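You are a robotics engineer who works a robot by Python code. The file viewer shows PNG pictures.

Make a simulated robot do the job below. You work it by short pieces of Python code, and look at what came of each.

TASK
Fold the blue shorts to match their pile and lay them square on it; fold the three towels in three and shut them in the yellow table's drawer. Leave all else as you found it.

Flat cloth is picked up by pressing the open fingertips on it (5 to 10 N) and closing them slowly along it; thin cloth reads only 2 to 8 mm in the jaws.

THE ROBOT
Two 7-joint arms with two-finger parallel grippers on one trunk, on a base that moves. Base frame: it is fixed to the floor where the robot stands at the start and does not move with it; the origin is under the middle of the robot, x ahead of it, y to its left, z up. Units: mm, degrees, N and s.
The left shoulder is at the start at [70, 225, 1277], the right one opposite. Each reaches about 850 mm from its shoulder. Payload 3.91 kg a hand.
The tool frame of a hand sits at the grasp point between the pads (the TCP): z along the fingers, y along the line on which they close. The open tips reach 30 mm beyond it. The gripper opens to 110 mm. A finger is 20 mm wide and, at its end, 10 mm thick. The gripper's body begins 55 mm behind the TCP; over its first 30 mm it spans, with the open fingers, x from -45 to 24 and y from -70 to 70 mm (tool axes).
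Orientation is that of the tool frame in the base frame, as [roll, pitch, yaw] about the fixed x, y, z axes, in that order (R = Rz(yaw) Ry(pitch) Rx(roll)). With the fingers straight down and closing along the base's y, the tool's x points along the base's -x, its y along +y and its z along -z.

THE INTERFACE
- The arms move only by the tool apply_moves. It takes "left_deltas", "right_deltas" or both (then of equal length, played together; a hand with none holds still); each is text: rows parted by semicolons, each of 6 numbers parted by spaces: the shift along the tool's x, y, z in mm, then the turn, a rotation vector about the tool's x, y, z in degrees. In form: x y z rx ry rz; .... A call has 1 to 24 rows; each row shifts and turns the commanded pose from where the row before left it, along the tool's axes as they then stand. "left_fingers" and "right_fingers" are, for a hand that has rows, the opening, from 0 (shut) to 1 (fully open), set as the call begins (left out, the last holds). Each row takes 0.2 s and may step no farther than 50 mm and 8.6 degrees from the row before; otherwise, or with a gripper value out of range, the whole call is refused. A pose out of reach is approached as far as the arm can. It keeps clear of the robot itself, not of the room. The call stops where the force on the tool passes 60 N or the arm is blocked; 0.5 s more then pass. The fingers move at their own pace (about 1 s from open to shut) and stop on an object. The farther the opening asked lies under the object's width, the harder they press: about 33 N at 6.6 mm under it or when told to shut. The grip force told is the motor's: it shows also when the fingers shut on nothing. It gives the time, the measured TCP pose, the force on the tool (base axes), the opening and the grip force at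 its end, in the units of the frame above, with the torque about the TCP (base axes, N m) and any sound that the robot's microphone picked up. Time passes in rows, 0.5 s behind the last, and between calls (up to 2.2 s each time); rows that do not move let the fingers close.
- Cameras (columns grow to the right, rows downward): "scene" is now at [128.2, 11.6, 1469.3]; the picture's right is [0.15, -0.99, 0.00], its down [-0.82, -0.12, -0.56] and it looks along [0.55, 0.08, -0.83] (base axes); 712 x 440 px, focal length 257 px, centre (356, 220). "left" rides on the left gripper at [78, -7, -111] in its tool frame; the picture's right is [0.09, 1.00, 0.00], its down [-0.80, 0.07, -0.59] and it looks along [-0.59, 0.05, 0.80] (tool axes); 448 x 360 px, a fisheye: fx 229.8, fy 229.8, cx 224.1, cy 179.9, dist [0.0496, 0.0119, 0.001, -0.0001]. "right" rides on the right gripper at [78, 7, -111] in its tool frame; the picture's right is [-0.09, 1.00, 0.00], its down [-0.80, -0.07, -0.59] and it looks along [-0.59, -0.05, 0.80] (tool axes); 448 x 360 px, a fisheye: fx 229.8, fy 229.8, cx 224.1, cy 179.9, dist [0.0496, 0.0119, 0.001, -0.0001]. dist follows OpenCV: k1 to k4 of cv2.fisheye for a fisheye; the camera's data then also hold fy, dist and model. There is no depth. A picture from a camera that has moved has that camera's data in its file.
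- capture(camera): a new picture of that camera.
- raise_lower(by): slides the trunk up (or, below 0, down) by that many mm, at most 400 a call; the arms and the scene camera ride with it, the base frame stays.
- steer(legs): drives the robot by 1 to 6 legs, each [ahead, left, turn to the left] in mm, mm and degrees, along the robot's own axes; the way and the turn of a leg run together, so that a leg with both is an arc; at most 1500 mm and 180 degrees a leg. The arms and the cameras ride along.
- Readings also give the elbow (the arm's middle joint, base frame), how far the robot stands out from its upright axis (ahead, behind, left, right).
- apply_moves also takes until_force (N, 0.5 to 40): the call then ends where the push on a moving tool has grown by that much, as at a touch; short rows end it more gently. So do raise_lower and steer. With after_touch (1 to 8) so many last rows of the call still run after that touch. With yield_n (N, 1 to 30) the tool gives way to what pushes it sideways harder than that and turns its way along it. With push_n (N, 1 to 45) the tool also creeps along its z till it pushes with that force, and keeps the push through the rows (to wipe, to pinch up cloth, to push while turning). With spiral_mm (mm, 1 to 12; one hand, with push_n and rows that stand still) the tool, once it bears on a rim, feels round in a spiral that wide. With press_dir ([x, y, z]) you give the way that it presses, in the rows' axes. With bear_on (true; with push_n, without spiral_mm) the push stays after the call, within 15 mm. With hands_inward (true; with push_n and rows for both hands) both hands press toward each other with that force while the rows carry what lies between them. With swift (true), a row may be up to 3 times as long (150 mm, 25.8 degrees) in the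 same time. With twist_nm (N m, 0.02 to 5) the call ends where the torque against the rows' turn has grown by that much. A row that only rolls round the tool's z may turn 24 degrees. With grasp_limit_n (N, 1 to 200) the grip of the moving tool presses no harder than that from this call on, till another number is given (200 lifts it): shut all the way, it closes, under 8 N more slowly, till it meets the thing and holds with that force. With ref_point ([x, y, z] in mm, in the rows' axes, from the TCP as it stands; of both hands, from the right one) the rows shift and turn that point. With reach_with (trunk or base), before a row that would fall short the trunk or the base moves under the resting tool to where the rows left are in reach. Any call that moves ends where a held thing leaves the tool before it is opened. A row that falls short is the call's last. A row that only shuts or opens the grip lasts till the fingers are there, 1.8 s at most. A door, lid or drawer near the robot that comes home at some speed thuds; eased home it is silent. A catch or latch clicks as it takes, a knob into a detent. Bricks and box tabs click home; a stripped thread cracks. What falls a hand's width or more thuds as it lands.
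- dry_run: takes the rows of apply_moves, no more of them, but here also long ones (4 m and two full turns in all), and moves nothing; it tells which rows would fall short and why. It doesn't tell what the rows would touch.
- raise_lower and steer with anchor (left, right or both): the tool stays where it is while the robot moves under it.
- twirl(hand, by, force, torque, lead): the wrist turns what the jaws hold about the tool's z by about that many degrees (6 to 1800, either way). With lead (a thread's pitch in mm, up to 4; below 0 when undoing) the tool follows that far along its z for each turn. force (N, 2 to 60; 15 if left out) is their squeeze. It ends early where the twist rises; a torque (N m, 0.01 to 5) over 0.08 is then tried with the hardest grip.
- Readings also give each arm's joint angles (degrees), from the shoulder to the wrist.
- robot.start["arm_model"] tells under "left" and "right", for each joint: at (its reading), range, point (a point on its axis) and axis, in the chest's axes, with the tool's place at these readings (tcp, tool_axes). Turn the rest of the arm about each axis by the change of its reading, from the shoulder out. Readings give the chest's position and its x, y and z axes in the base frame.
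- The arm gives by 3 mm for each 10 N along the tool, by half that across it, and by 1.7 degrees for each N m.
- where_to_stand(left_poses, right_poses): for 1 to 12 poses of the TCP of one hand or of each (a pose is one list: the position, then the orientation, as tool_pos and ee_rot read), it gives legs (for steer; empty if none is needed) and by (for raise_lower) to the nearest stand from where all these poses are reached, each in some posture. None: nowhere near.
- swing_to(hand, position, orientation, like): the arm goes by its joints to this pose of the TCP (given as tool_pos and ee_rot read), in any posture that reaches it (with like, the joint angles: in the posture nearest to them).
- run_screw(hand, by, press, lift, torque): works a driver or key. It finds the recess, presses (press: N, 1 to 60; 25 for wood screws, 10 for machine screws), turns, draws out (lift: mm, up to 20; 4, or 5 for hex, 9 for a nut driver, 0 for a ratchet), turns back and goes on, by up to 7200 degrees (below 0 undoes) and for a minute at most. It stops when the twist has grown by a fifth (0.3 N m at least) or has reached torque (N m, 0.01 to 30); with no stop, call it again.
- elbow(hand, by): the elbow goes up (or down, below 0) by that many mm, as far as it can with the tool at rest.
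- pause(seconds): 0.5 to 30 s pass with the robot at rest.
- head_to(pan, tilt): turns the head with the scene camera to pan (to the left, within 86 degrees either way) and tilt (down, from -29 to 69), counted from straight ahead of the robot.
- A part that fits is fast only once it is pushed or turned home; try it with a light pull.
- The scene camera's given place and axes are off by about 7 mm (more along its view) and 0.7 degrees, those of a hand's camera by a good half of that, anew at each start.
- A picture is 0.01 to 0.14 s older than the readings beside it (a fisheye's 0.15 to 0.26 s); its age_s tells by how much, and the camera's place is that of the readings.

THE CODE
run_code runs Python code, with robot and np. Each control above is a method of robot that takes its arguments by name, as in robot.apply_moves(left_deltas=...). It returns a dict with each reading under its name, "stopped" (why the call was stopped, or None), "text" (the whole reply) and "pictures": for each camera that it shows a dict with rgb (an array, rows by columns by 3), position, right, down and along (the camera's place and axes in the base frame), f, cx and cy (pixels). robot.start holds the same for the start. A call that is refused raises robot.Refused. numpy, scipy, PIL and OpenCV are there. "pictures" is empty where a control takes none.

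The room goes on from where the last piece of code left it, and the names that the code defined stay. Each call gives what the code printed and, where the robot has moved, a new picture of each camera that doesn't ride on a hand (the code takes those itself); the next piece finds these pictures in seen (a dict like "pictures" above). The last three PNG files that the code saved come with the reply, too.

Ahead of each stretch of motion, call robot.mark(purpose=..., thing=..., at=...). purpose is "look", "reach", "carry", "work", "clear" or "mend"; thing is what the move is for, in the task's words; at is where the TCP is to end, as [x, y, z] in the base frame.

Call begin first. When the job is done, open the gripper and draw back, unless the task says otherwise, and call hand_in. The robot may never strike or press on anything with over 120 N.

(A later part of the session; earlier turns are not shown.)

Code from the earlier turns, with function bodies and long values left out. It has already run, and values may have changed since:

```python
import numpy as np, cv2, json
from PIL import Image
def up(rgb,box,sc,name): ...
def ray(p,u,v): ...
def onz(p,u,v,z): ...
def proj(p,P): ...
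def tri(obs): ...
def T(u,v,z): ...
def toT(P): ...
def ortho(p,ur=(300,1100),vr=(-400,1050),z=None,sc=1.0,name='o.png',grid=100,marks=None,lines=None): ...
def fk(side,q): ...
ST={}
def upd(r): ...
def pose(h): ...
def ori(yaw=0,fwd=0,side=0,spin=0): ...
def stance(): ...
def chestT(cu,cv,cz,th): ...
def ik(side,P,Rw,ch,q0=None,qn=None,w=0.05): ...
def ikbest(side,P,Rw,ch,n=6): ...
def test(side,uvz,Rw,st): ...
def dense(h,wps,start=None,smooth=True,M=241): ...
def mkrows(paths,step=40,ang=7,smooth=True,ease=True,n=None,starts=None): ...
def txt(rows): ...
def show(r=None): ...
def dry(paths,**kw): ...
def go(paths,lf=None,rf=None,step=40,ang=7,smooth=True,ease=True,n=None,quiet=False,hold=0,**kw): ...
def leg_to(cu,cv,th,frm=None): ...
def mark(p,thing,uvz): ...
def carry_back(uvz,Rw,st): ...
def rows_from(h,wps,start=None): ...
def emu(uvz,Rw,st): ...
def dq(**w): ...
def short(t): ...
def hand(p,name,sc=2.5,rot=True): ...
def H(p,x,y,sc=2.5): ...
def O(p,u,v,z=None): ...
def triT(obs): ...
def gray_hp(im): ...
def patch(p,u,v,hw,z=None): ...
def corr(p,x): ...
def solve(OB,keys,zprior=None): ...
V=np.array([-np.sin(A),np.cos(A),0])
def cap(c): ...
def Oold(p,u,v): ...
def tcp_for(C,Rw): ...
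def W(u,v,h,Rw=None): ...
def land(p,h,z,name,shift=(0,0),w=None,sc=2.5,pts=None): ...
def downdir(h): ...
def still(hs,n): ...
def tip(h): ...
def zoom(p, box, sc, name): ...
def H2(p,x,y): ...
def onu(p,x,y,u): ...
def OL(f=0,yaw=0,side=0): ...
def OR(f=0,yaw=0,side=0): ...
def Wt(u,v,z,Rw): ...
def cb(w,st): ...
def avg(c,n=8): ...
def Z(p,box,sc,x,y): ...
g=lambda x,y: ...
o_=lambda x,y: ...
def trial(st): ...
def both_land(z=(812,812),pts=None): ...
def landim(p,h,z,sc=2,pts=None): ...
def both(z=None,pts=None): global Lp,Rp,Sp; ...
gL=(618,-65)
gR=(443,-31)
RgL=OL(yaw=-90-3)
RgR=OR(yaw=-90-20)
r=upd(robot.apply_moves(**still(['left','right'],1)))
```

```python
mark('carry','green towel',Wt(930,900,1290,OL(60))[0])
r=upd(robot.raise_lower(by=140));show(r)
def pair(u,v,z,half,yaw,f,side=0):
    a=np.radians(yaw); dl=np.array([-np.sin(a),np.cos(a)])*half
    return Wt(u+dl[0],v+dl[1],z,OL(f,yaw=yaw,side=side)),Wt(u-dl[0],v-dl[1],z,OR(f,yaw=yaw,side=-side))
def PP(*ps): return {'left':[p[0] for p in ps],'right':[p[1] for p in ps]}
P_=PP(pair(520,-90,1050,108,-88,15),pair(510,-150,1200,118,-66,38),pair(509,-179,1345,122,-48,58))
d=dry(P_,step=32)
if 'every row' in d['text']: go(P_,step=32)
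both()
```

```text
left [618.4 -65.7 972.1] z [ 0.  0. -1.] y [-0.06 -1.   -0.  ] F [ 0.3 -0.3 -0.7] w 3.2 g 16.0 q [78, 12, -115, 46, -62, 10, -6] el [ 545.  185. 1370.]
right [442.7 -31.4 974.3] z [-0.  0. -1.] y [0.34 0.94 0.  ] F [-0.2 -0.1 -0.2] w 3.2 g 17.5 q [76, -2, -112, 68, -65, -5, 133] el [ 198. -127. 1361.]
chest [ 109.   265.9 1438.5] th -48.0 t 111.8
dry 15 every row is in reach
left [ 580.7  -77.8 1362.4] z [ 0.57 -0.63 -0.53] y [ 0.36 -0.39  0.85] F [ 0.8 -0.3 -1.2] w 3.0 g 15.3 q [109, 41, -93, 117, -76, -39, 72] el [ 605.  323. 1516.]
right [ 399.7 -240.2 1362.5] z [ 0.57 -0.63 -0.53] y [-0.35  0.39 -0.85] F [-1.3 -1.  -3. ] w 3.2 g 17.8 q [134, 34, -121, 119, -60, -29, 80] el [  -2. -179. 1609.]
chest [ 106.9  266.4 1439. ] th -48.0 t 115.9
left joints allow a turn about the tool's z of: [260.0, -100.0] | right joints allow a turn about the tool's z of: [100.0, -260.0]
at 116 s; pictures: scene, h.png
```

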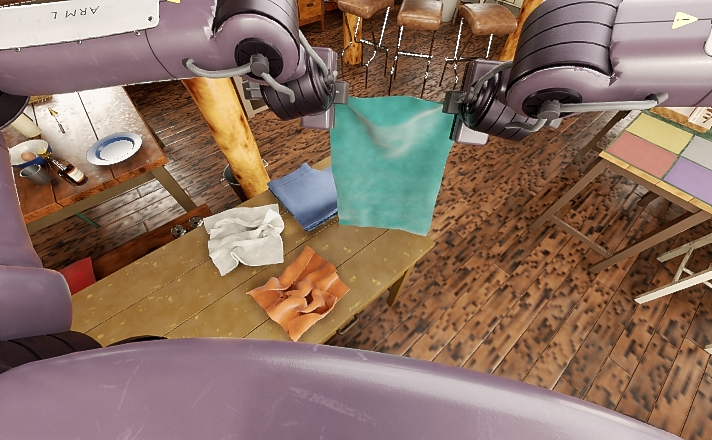

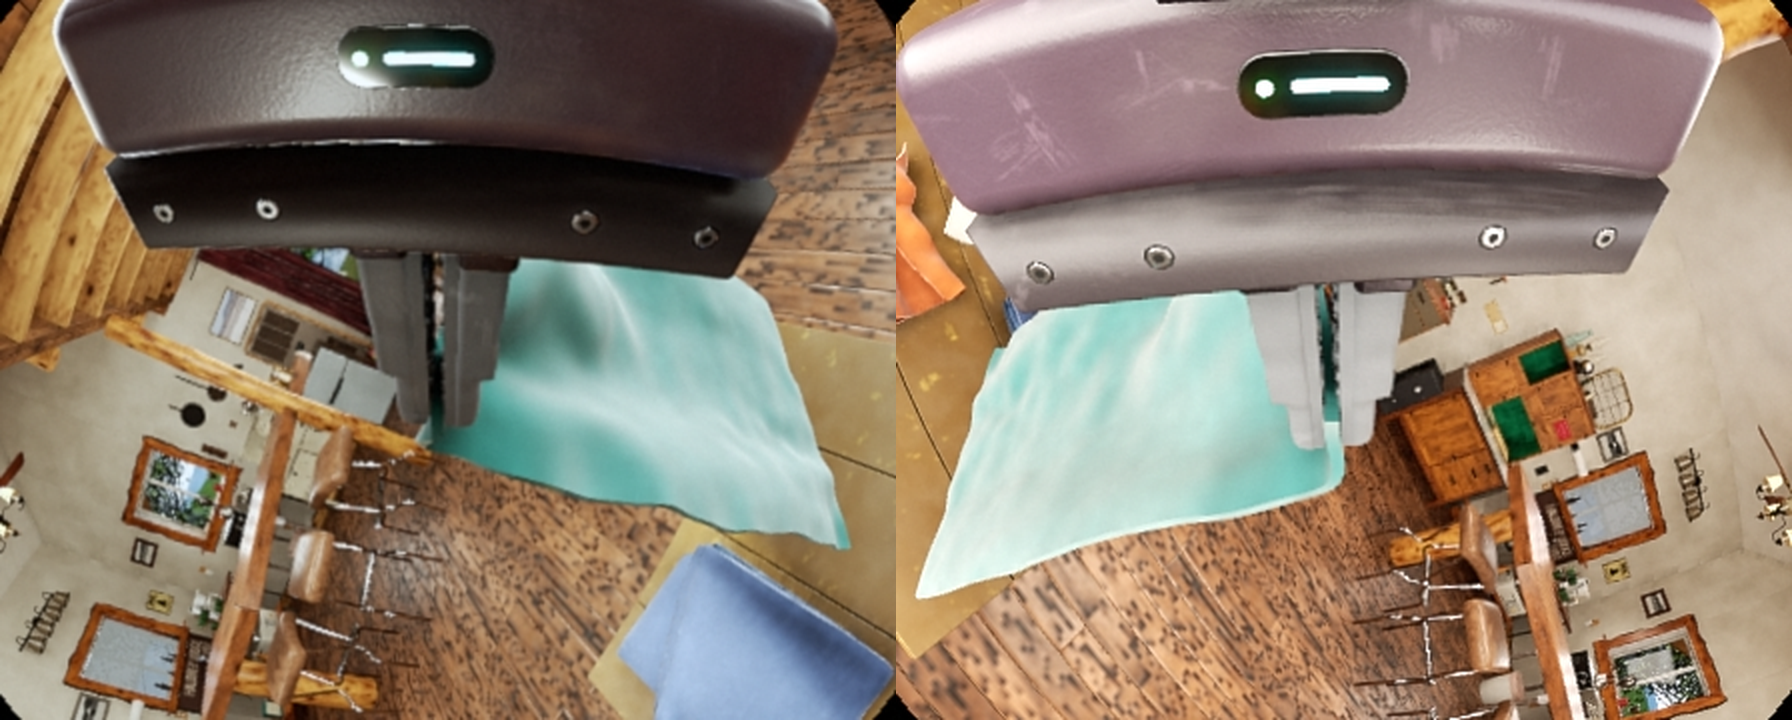

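```python
up(Sp['rgb'],(300,70,480,250),6,'a.png')
a=triT([H2(Lp,850,549),(Sp,339,225)]);b=triT([H2(Rp,917-896,598),(Sp,429,236)])
print(a,b,np.linalg.norm(a[0]-b[0]));print(tip('left'),tip('right'),np.linalg.norm(tip('left')-tip('right')))
```

```text
(array([590.9, -80.2, 895.1]), [3.8, 3.8]) (array([ 364.8, -269.2,  913.1]), [1.2, 1.2]) 295.2392419716593
[ 597.77603678  -96.70917569 1346.5468741 ] [ 416.79397478 -259.16896579 1346.73587448] 243.20305485056755
at 116 s; pictures: a.png
```

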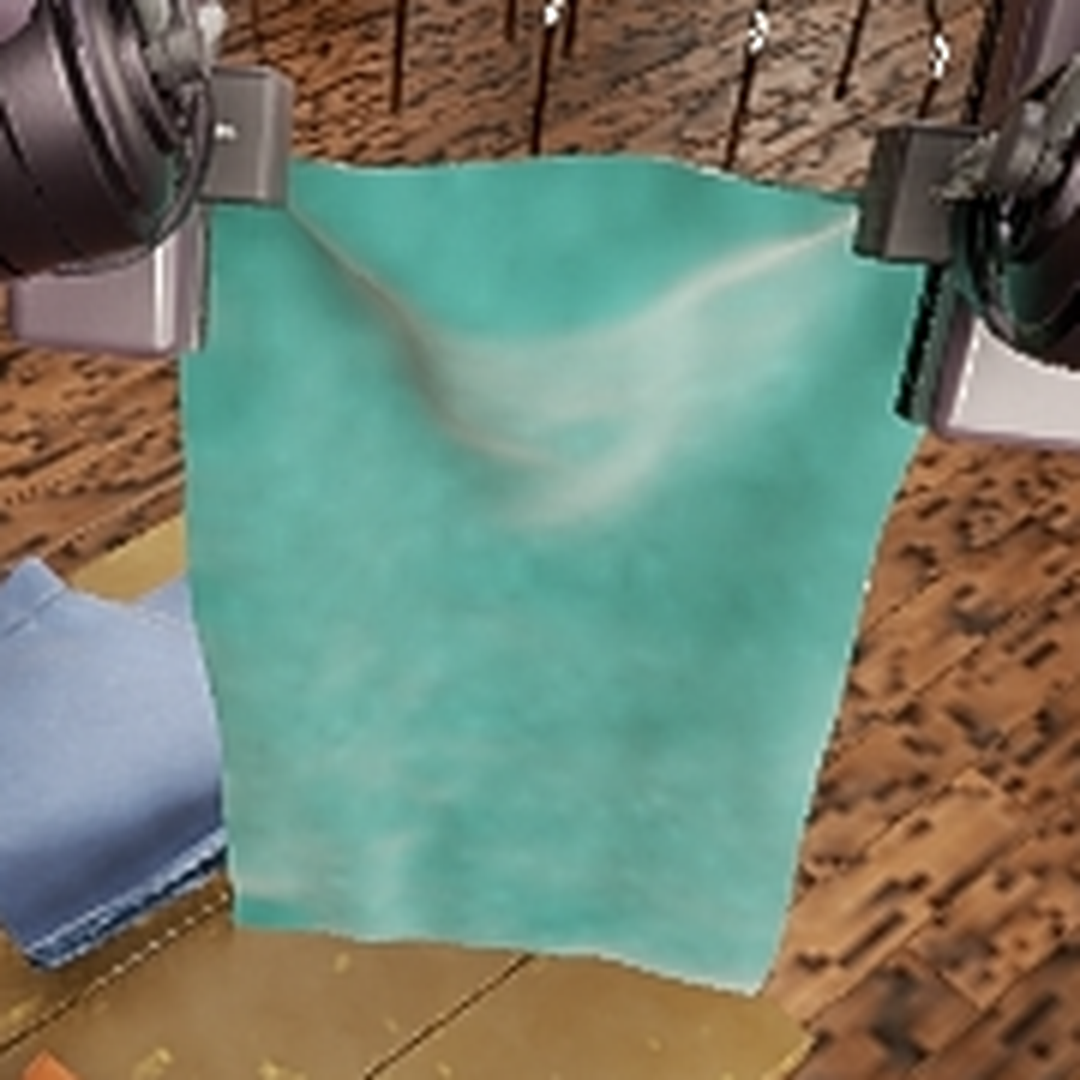

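```python
r=upd(robot.steer(legs=[leg_to(88,772,0)]));show(r)
VC=793
def pr(u,z,f,half=131,v=None,yaw=0): return pair(u,VC if v is None else v,z,half,yaw,f)
seq=[pr(790,1275,58),pr(770,1245,58),pr(690,1180,55),pr(450,945,30),pr(425,905,22),pr(450,925,10),pr(520,885,-5),pr(575,822,-20)]
print(short(dq(left=[(T(*p[0][0]),p[0][1]) for p in seq],right=[(T(*p[1][0]),p[1][1]) for p in seq])['text']))
both()
```

```text
left [ 657.   895.3 1364. ] z [ 0.85  0.   -0.53] y [0.53 0.   0.85] F [-0.4  1.3 -2.9] w 3.0 g 15.1 q [109, 44, -93, 118, -74, -39, 69] el [ 365. 1193. 1511.]
right [ 658.   652.3 1363.7] z [ 0.85  0.   -0.53] y [-0.53 -0.   -0.85] F [ 0.1  0.2 -2.8] w 3.2 g 16.7 q [133, 31, -120, 118, -61, -29, 82] el [ 352.  408. 1613.]
chest [  85.2  758.8 1440.4] th 0.1 t 121.9
left hand would fall short: row 8 (row 8: joint 3 at its end; short by 14.0 mm and 2.0 degrees; another posture of the arm reaches the last pose) / right hand would fall short: row 8 (row 8: joint 3 at its end; short by 17.0 mm and 3.0 degrees; another posture of the arm reaches the last pose)
at 122 s; pictures: scene, h.png
```

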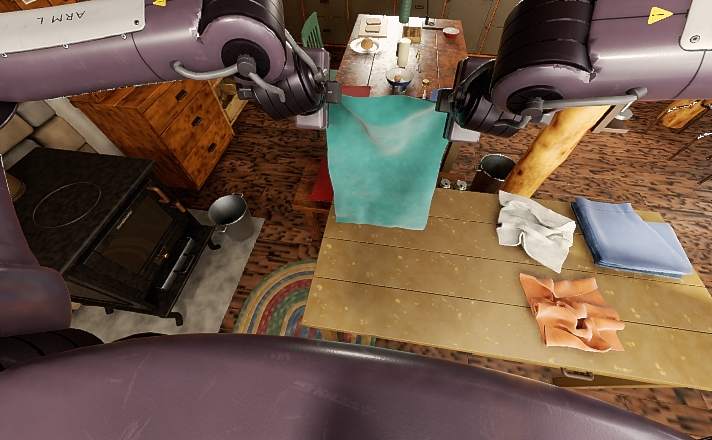

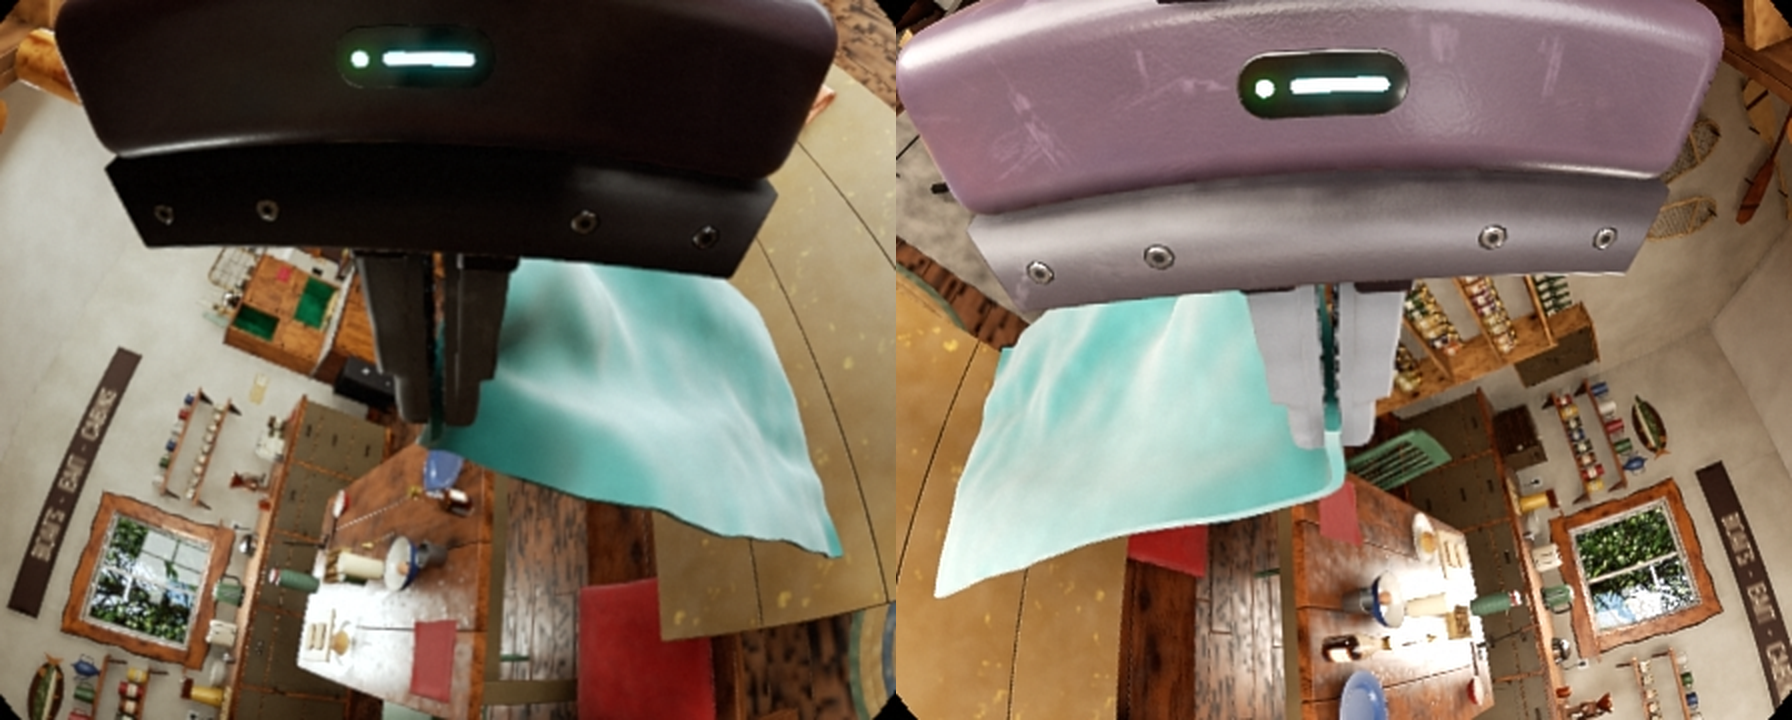

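```python
def dseq(seq,dz=0):
    return short(dq(left=[(T(*p[0][0])+[0,0,dz],p[0][1]) for p in seq],right=[(T(*p[1][0])+[0,0,dz],p[1][1]) for p in seq])['text'])
lay=[pr(815,1300,58),pr(835,1262,58),pr(715,1208,52),pr(597,1156,45),pr(478,1008,32),pr(392,915,20)]
for f in (-5,-10,-15,-20):
    print(f,dseq(lay+[pr(430,935,8),pr(505,885,f/2),pr(561,822,f)]))
```

```text
-5 every row is in reach
-10 every row is in reach
-15 every row is in reach
-20 left hand would fall short: row 9 (row 9: joint 3 at its end; short by 7.0 mm and 1.0 degrees; another posture of the arm reaches the last pose) / right hand would fall short: row 9 (row 9: joint 3 at its end; short by 11.0 mm and 1.0 degrees; another posture of the arm reaches the last pose)
at 124 s; pictures: scene
```

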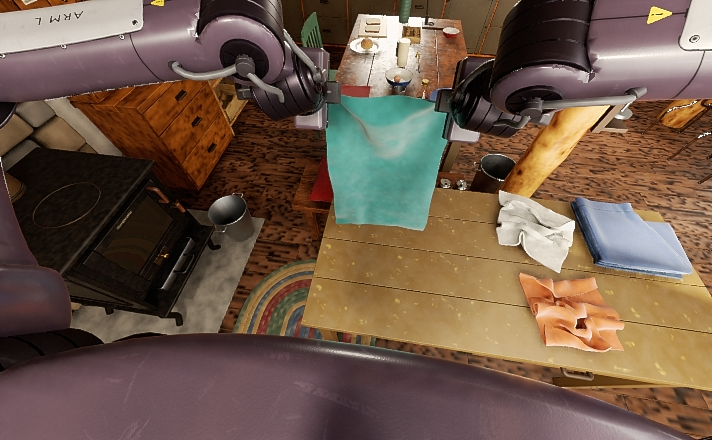

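```python
mark('carry','green towel',pr(392,915,20)[0][0])
go(PP(pr(800,1320,58,129),pr(835,1272,58,130)),step=28)
both()
up(Sp['rgb'],(300,70,480,250),6,'a.png')
```

```text
left [ 811.   922.9 1286.2] z [ 0.85 -0.   -0.53] y [ 0.53 -0.    0.85] F [ 1.   0.1 -1.1] w 3.0 g 14.6 q [98, 38, -102, 86, -40, -34, 36] el [ 395. 1168. 1469.]
right [ 810.9  663.2 1285.9] z [ 0.85  0.   -0.53] y [-0.53  0.   -0.85] F [-0.   1.2 -2.9] w 3.2 g 17.0 q [113, 20, -123, 83, -40, -28, 60] el [ 420.  459. 1539.]
chest [  87.5  756.5 1440.3] th 0.1 t 127.2
left joints allow a turn about the tool's z of: [240.0, -280.0] | right joints allow a turn about the tool's z of: [280.0, -250.0]
at 127 s; pictures: scene, h.png, a.png
```

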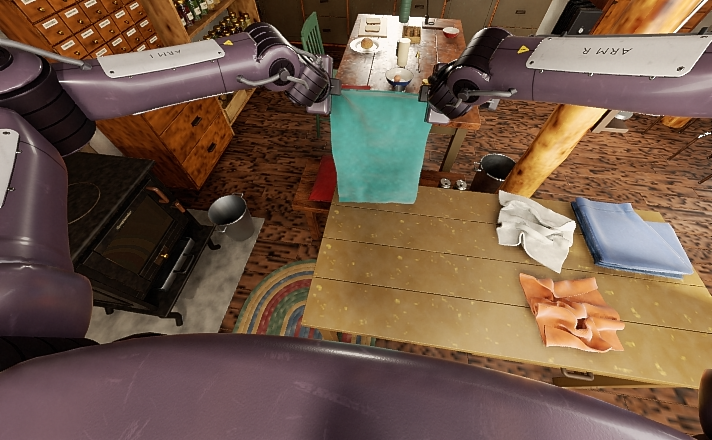

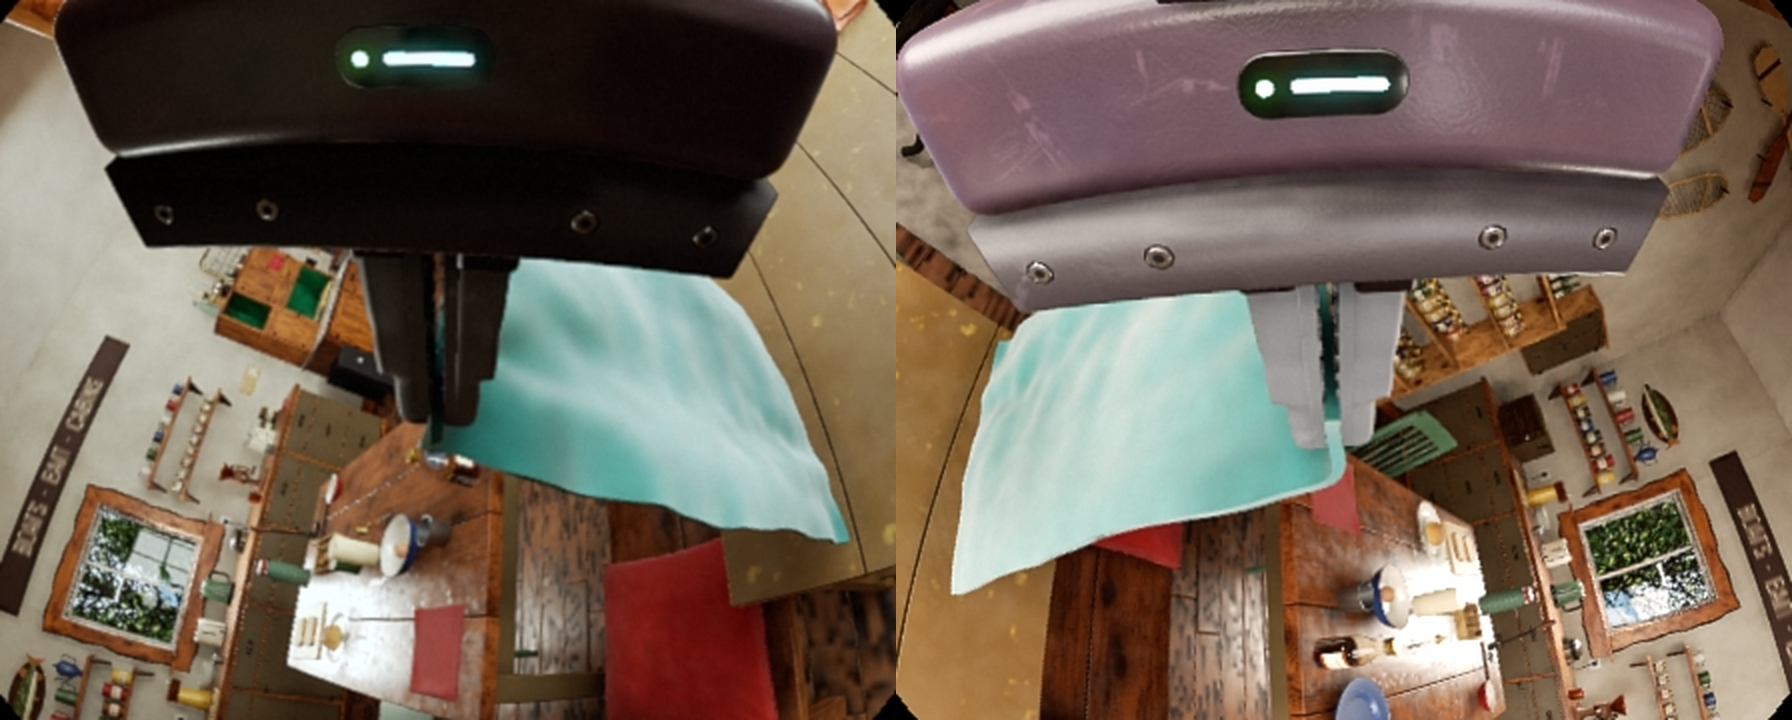

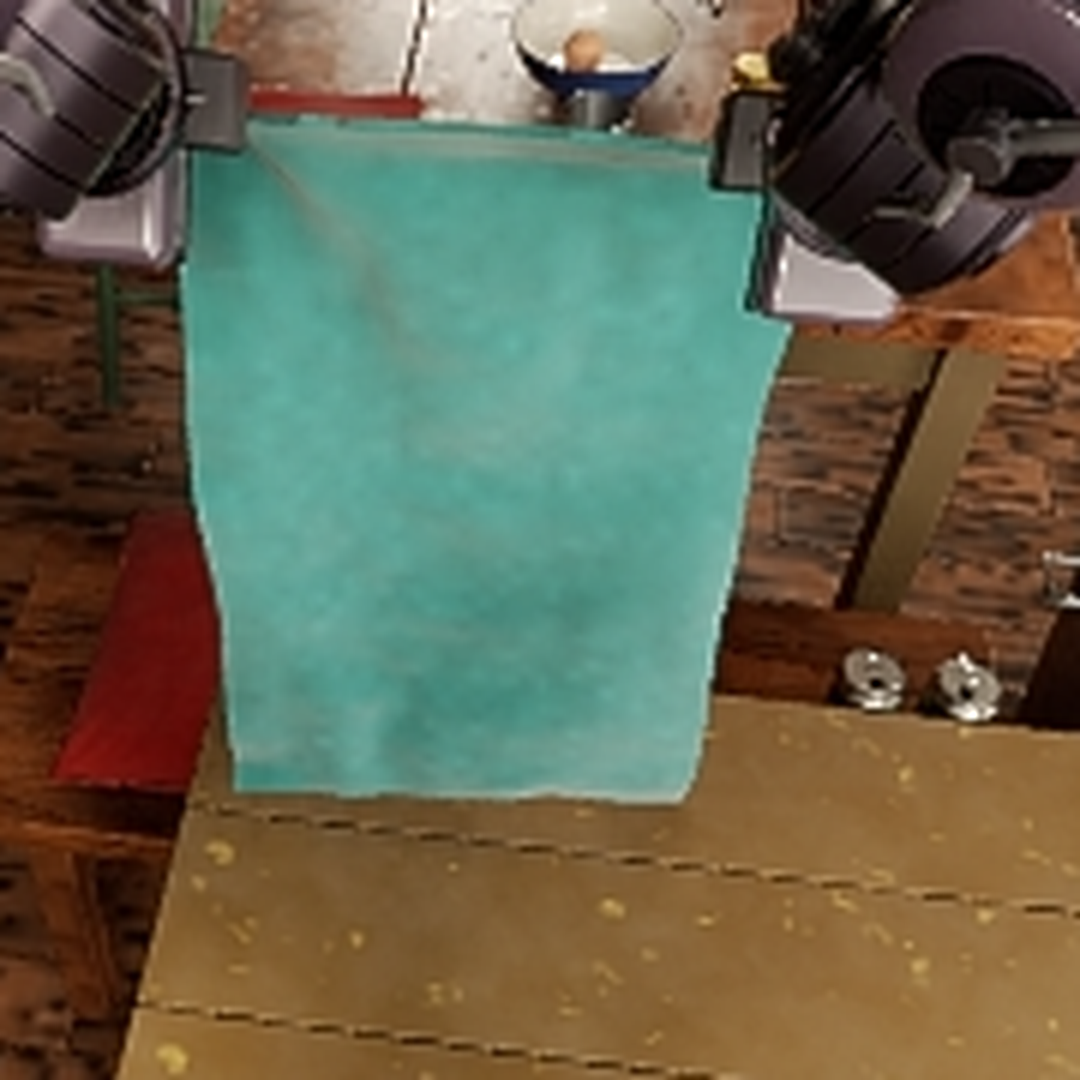

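```python
go(PP(pr(800,1248,57,130),pr(715,1208,52,130),pr(597,1156,45,130),pr(478,1008,32,130)),step=30)
both()
ortho(Sp,ur=(330,1000),vr=(550,1000),z=810,sc=1.6,grid=50,name='o.png');
```

```text
left [ 462.3  922.1 1033.2] z [ 0.53  0.   -0.85] y [0.85 0.   0.53] F [-0.2  1.  -0.9] w 3.0 g 14.7 q [80, 50, -122, 127, -40, -58, 57] el [ 348. 1217. 1391.]
right [ 462.2  663.8 1034.6] z [ 0.53 -0.   -0.85] y [-0.85 -0.   -0.53] F [ 0.4  0.8 -0.9] w 3.2 g 17.6 q [88, 23, -127, 122, -62, -52, 95] el [ 432.  444. 1416.]
chest [  85.   756.8 1440. ] th 0.1 t 132.7
left joints allow a turn about the tool's z of: [260.0, -290.0] | right joints allow a turn about the tool's z of: [300.0, -280.0]
at 133 s; pictures: scene, h.png, o.png
```

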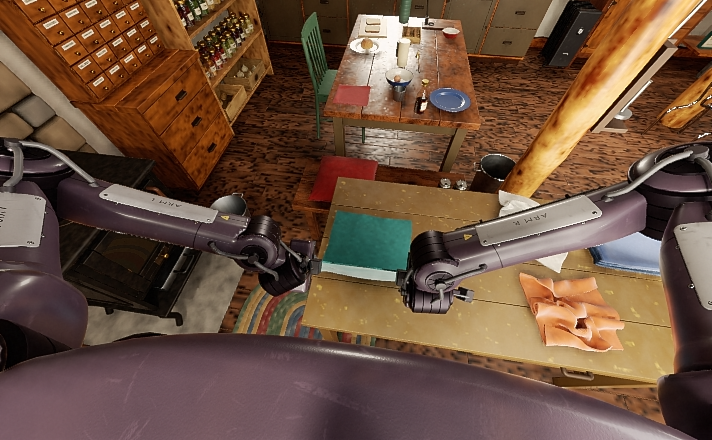

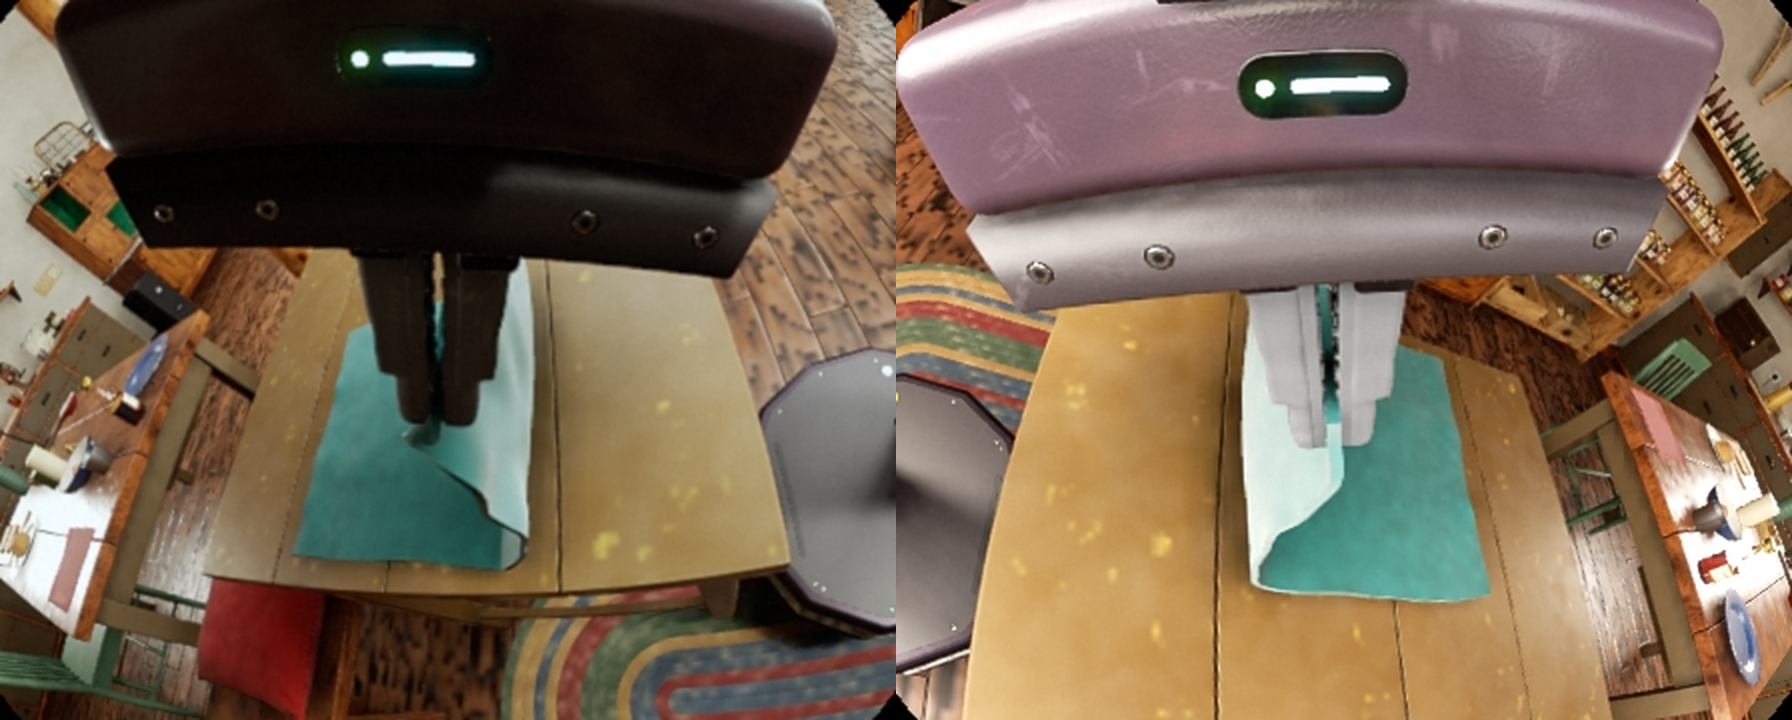

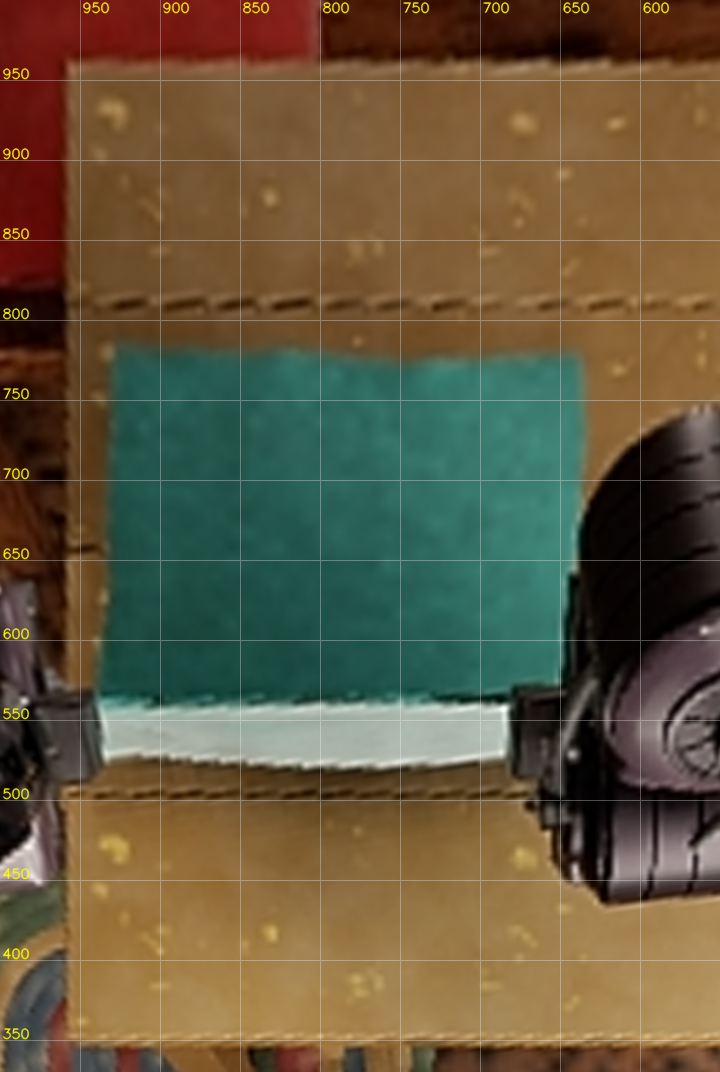

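```python
def onv(p,x,y,v):
    o,d=ray(p,x,y); return toT(o+d*(v-o@V)/(d@V))
def trace(p,pts,vs):
    Q=np.array([onv(*H2(p,x,y),v) for (x,y),v in zip(pts,vs)]); print(Q.round().tolist(),'len',np.linalg.norm(np.diff(Q,axis=0),axis=1).sum().round())
zoom(Rp,(330,380,630,620),8,'r.png');zoom(Lp,(270,380,570,620),8,'l.png')
pts=[(1335,421),(1340,470),(1335,492),(1310,517),(1280,535),(1262,560),(1255,585),(1280,593),(1400,600),(1490,597)]
trace(Rp,[(x-896,y) for x,y in pts],[646,646,646,646,645,645,644,643,639,636])
trace(Lp,[(437,432),(410,445),(445,465),(483,495),(490,518),(525,545),(510,568),(400,563),(295,555)],[939,939,939,939,939,939,938,934,930])
print(toT(onz(*H2(Rp,1490-896,597),809)),toT(onz(*H2(Lp,295,555),809)))
```

```text
[[453.0, 646.0, 1042.0], [471.0, 646.0, 1015.0], [480.0, 646.0, 997.0], [485.0, 646.0, 968.0], [484.0, 645.0, 943.0], [496.0, 645.0, 892.0], [522.0, 644.0, 818.0], [552.0, 643.0, 795.0], [680.0, 639.0, 781.0], [811.0, 636.0, 776.0]] len 535.0
[[471.0, 939.0, 1020.0], [485.0, 939.0, 1016.0], [483.0, 939.0, 997.0], [485.0, 939.0, 964.0], [497.0, 939.0, 934.0], [502.0, 939.0, 879.0], [542.0, 938.0, 812.0], [634.0, 934.0, 824.0], [756.0, 930.0, 833.0]] len 447.0
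[772.01864741 631.53719326 809.        ] [785.22566406 924.02204944 809.        ]
at 133 s; pictures: r.png, l.png
```

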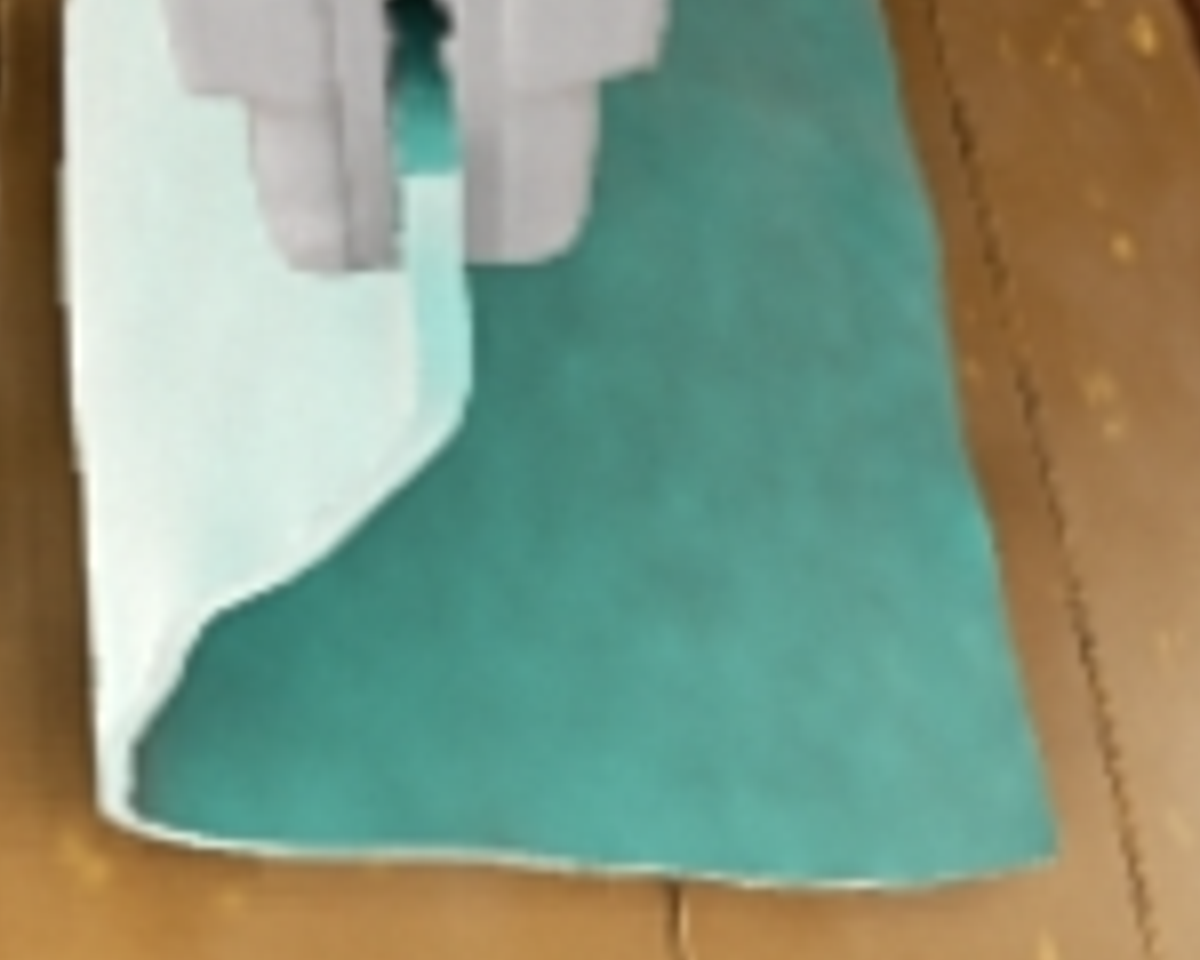

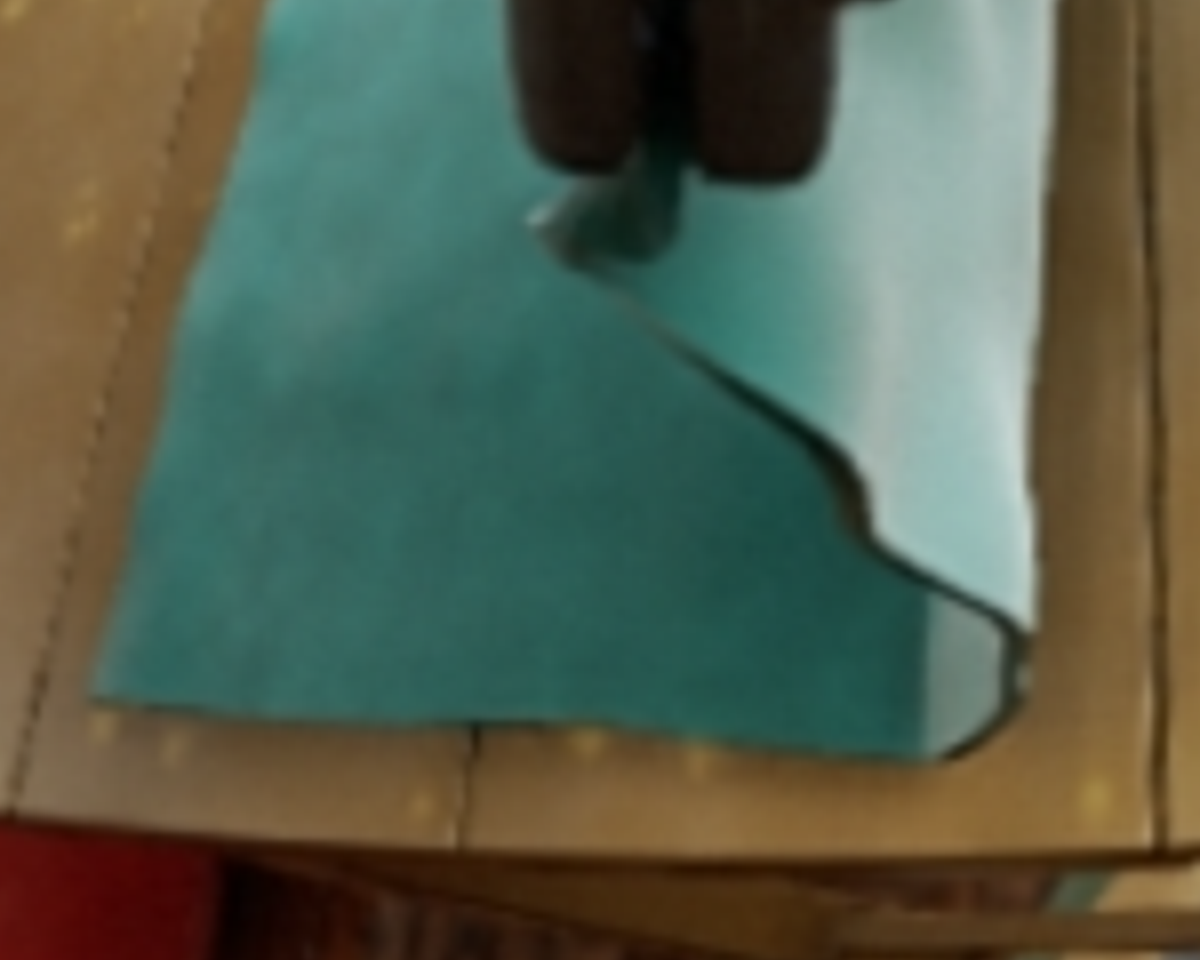

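```python
mark('work','green towel',pr(579,822,-15)[0][0])
def pr2(u,z,f,half=130,v=None,du=0):
    v=VC if v is None else v
    return Wt(u+du,v+half,z,OL(f)),Wt(u-du,v-half,z,OR(f))
P_=PP(pr2(425,940,24,v=792),pr2(400,905,18,v=792,du=2),pr2(440,928,6,v=791,du=4),pr2(515,888,-6,v=789,du=7),pr2(577,826,-15,v=787,du=8))
d=dry(P_,step=26)
go(P_,step=26)
both()
ortho(Sp,ur=(330,1000),vr=(550,1000),z=812,sc=1.6,grid=50,name='o.png');
```

```text
dry 16 every row is in reach
left [593.7 915.5 855.3] z [-0.25  0.   -0.97] y [ 0.97 -0.   -0.25] F [ 1.3 -0.7  0. ] w 3.0 g 15.1 q [33, -1, -8, 33, -32, -79, -54] el [ 331.  992. 1199.]
right [578.2 657.1 854.8] z [-0.26  0.   -0.97] y [-0.97  0.    0.26] F [0.8 1.4 1.4] w 3.0 g 16.9 q [60, -10, -140, 17, -56, 37, 46] el [ 397.  612. 1281.]
chest [  86.5  756.3 1440. ] th 0.1 t 139.8
left joints allow a turn about the tool's z of: [140.0, -300.0] | right joints allow a turn about the tool's z of: [130.0, -230.0]
at 140 s; pictures: scene, h.png, o.png
```

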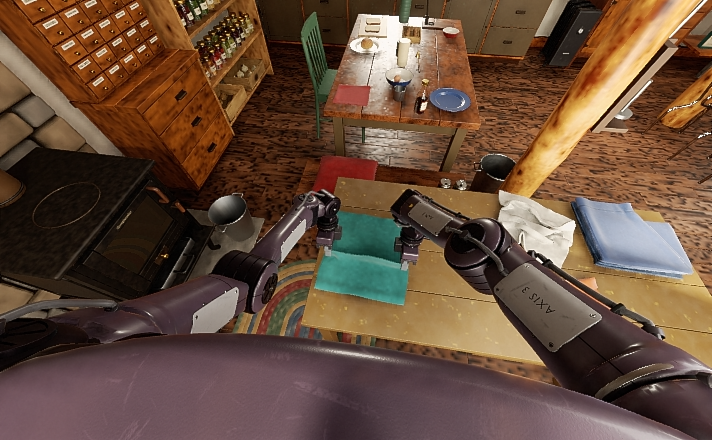

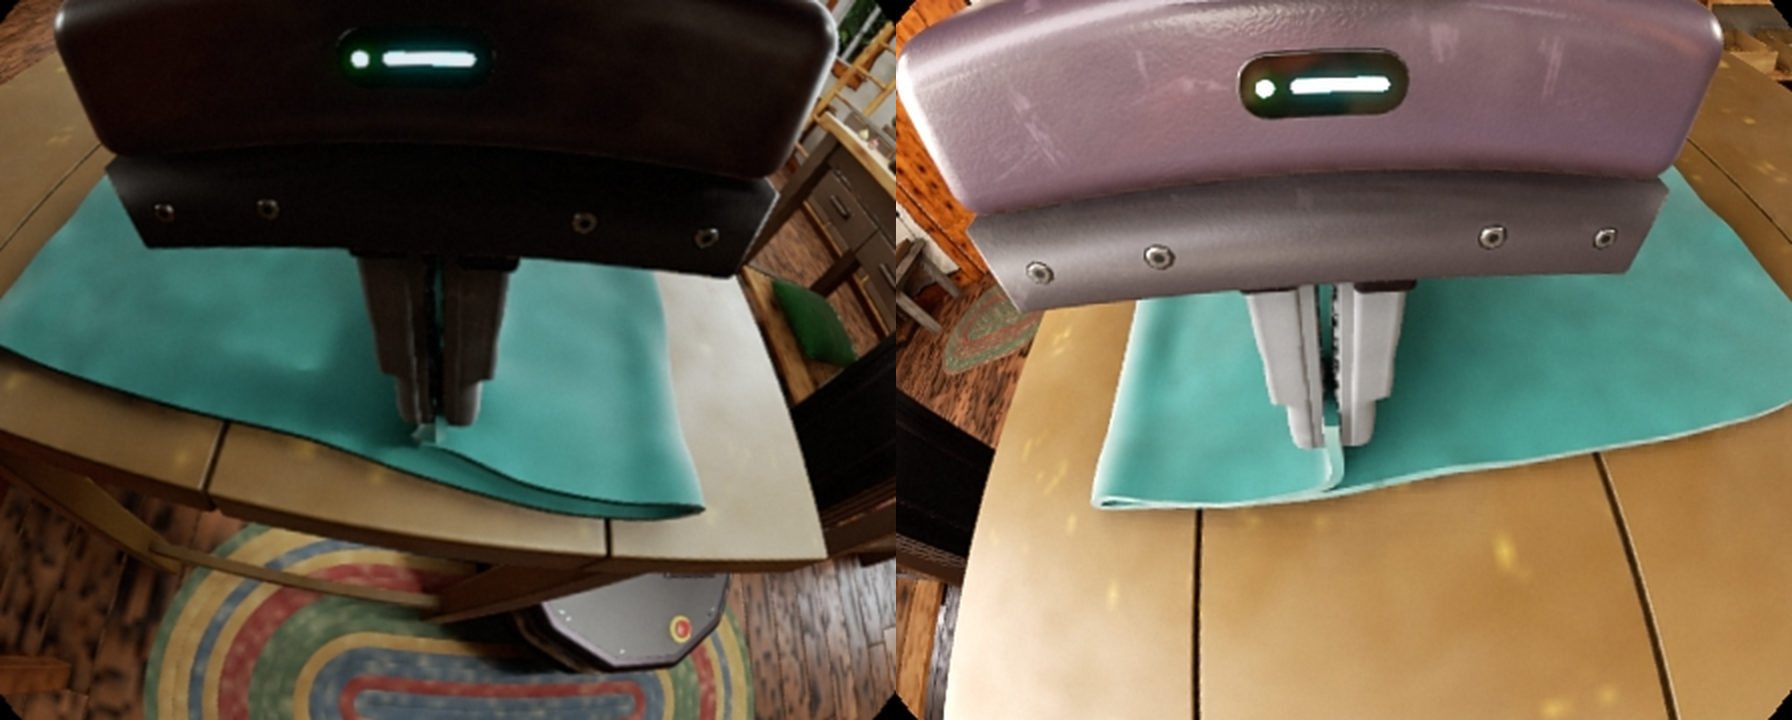

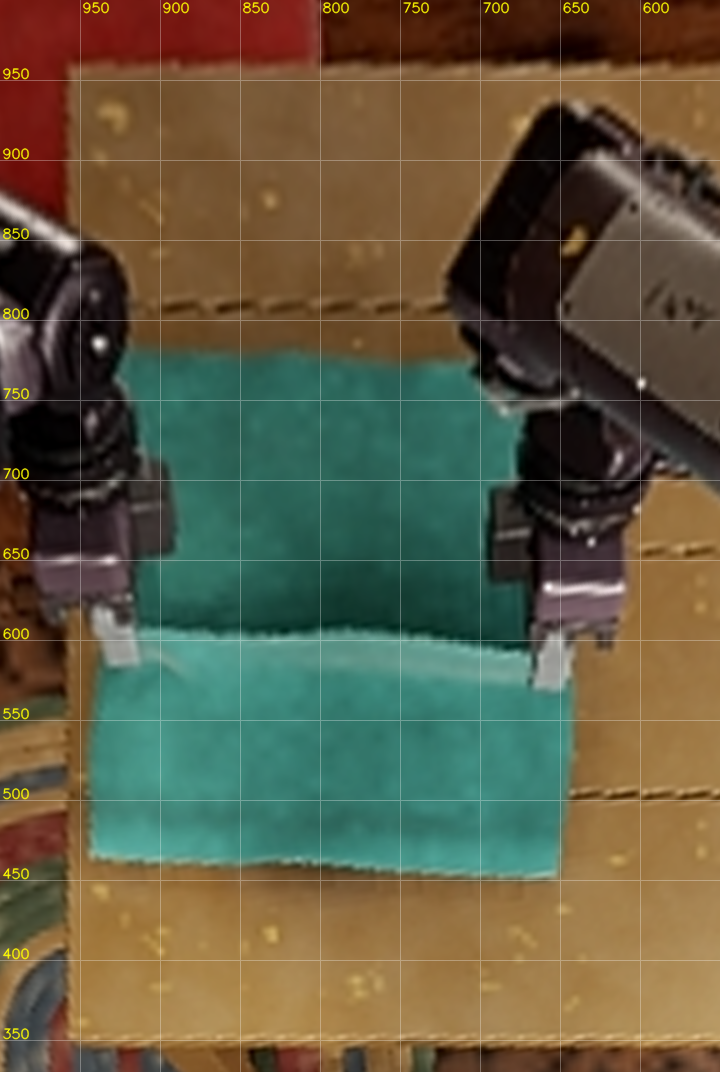

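```python
mark('clear','green towel',pr2(640,880,0,v=785)[0][0])
r=upd(robot.apply_moves(**still(['left','right'],1),left_fingers=36/110,right_fingers=36/110))
P_=PP(pr2(603,832,-10,v=786,du=6))
print(dseq([pr2(603,832,-10,v=786,du=6),pr2(620,900,0,v=785,du=6)]))
for dz in (140,190,240):
    print(dz,dseq([pr2(600,900-dz+60,-5,v=785),pr2(700,870,0,v=783),pr2(764,830,-3,v=782,half=127,du=6),pr2(764,806,-3,v=782,half=127,du=6),pr2(720,875,5,v=783),pr2(640,925,15,v=785),pr2(560,885,30,v=790),pr2(510,828,40,v=793),pr2(470,850,40,v=793)],dz))
show()
```

```text
every row is in reach
140 left hand would fall short: row 3, 4 (row 3: the arm is stretched; short by 19.0 mm and 1.0 degrees; another posture of the arm reaches the last pose) / right hand would fall short: row 3, 4, 5 (row 3: joint 3 at its end; short by 40.0 mm and 2.0 degrees; another posture of the arm reaches the last pose)
190 left hand would fall short: row 3, 4 (row 3: the arm is stretched; short by 4.0 mm and 0.0 degrees; another posture of the arm reaches the last pose) / right hand would fall short: row 3, 4 (row 3: joint 3 at its end; short by 29.0 mm and 1.0 degrees; another posture of the arm reaches the last pose)
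240 right hand would fall short: row 3, 4 (row 3: joint 3 at its end; short by 23.0 mm and 1.0 degrees; another posture of the arm reaches the last pose)
left [593.8 915.1 855.8] z [-0.26  0.   -0.97] y [ 0.97 -0.   -0.26] F [ 0.4  0.3 -0.1] w 36.1 g 0.0 q [33, -1, -8, 33, -32, -79, -54] el [ 331.  991. 1199.]
right [576.5 656.3 855.4] z [-0.26  0.   -0.97] y [-0.97  0.    0.26] F [0.7 0.9 1. ] w 36.1 g 0.1 q [61, -9, -137, 18, -57, 35, 44] el [ 400.  608. 1282.]
chest [  86.7  756.1 1440. ] th 0.1 t 141.6
at 142 s; pictures: scene
```

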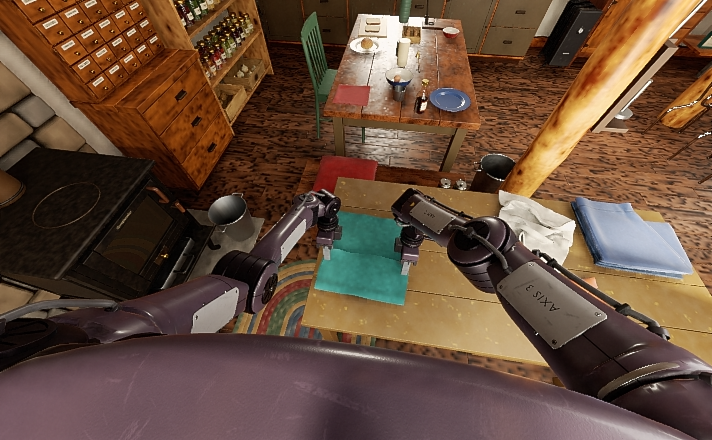

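```python
def dseq(seq,dz=0,du=0,dv=0,pre=()):
    off=T(-du,-dv,dz)
    return short(dq(left=[(T(*p[0][0]),p[0][1]) for p in pre]+[(T(*p[0][0])+off,p[0][1]) for p in seq],right=[(T(*p[1][0]),p[1][1]) for p in pre]+[(T(*p[1][0])+off,p[1][1]) for p in seq])['text'])
seqB=[pr2(764,850,-3,v=782,half=127,du=6),pr2(764,806,-3,v=782,half=127,du=6),pr2(720,875,5,v=783),pr2(640,925,15,v=785),pr2(560,885,30,v=790),pr2(510,828,40,v=793),pr2(470,850,40,v=793)]
for du in (35,45):
  for dz in (140,180,220):
    print(du,dz,dseq(seqB,dz,du,pre=[pr2(603,832,-10,v=786,du=6),pr2(630,900,0,v=785,du=6)]))
```

```text
35 140 right hand would fall short: row 3, 4 (row 3: joint 3 at its end; short by 8.0 mm and 0.0 degrees; another posture of the arm reaches the last pose)
35 180 right hand would fall short: row 4 (row 4: joint 3 at its end; short by 21.0 mm and 0.0 degrees; another posture of the arm reaches the last pose)
35 220 every row is in reach
45 140 right hand would fall short: row 4 (row 4: joint 3 at its end; short by 27.0 mm and 0.0 degrees; another posture of the arm reaches the last pose)
45 180 every row is in reach
45 220 right hand would fall short: row 9 (row 9: the arm would meet the robot's body; short by 13.0 mm and 0.0 degrees; another posture of the arm reaches the last pose)
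at 142 s; pictures: scene
```

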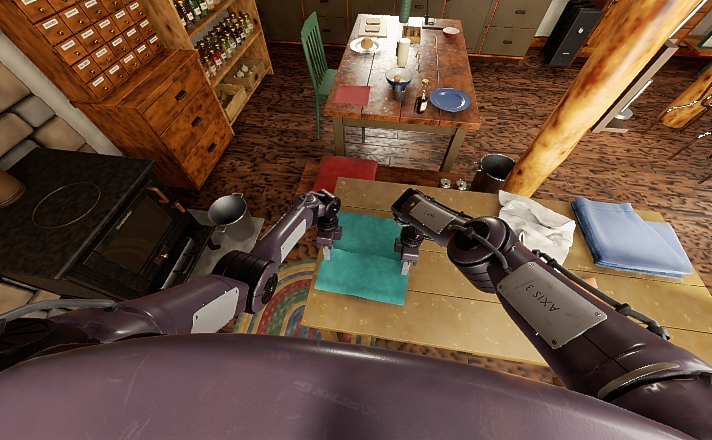

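```python
go(PP(pr2(606,832,-10,v=786,du=6),pr2(630,872,-3,v=785,du=6)),step=20,quiet=True)
mark('reach','green towel',pr2(764,806,-3,v=782,half=127,du=6)[0][0])
r=upd(robot.raise_lower(by=-180,anchor='both'));show(r)
r=upd(robot.steer(legs=[[45,-3,0]]));show(r)
both()
ortho(Sp,ur=(330,1000),vr=(550,1000),z=810,sc=1.6,grid=50,name='o.png');
print(dseq(seqB))
```

```text
left [636.7 915.7 902.9] z [-0.05 -0.   -1.  ] y [ 1.    0.   -0.05] F [-0.2  0.   0.7] w 36.1 g 0.0 q [27, -10, 8, 76, -41, -109, -53] el [ 301.  948. 1035.]
right [623.9 654.6 903.4] z [-0.05 -0.   -1.  ] y [-1.   -0.    0.05] F [-0.1 -1.   1.2] w 36.1 g 0.1 q [88, 17, -111, 69, -71, 8, 53] el [ 443.  478. 1271.]
chest [  86.   757.3 1290.8] th 0.1 t 146.0
left hand out of reach, approached as far as the arm can: row 1
left [682.2 913.2 902.4] z [-0.05 -0.   -1.  ] y [ 1.    0.   -0.05] F [-0.5  0.1 -1.2] w 36.1 g 0.0 q [27, -10, 8, 76, -41, -108, -53] el [ 346.  946. 1034.]
right [669.3 651.9 902.6] z [-0.05 -0.   -1.  ] y [-1.   -0.    0.05] F [-0.6  0.1  0.8] w 36.1 g 0.0 q [88, 17, -111, 69, -71, 8, 53] el [ 488.  476. 1271.]
chest [ 131.8  754.6 1290.8] th 0.1 t 147.6
right hand would fall short: row 2 (row 2: joint 3 at its end; short by 22.0 mm and 0.0 degrees; another posture of the arm reaches the last pose)
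at 148 s; pictures: scene, h.png, o.png
```

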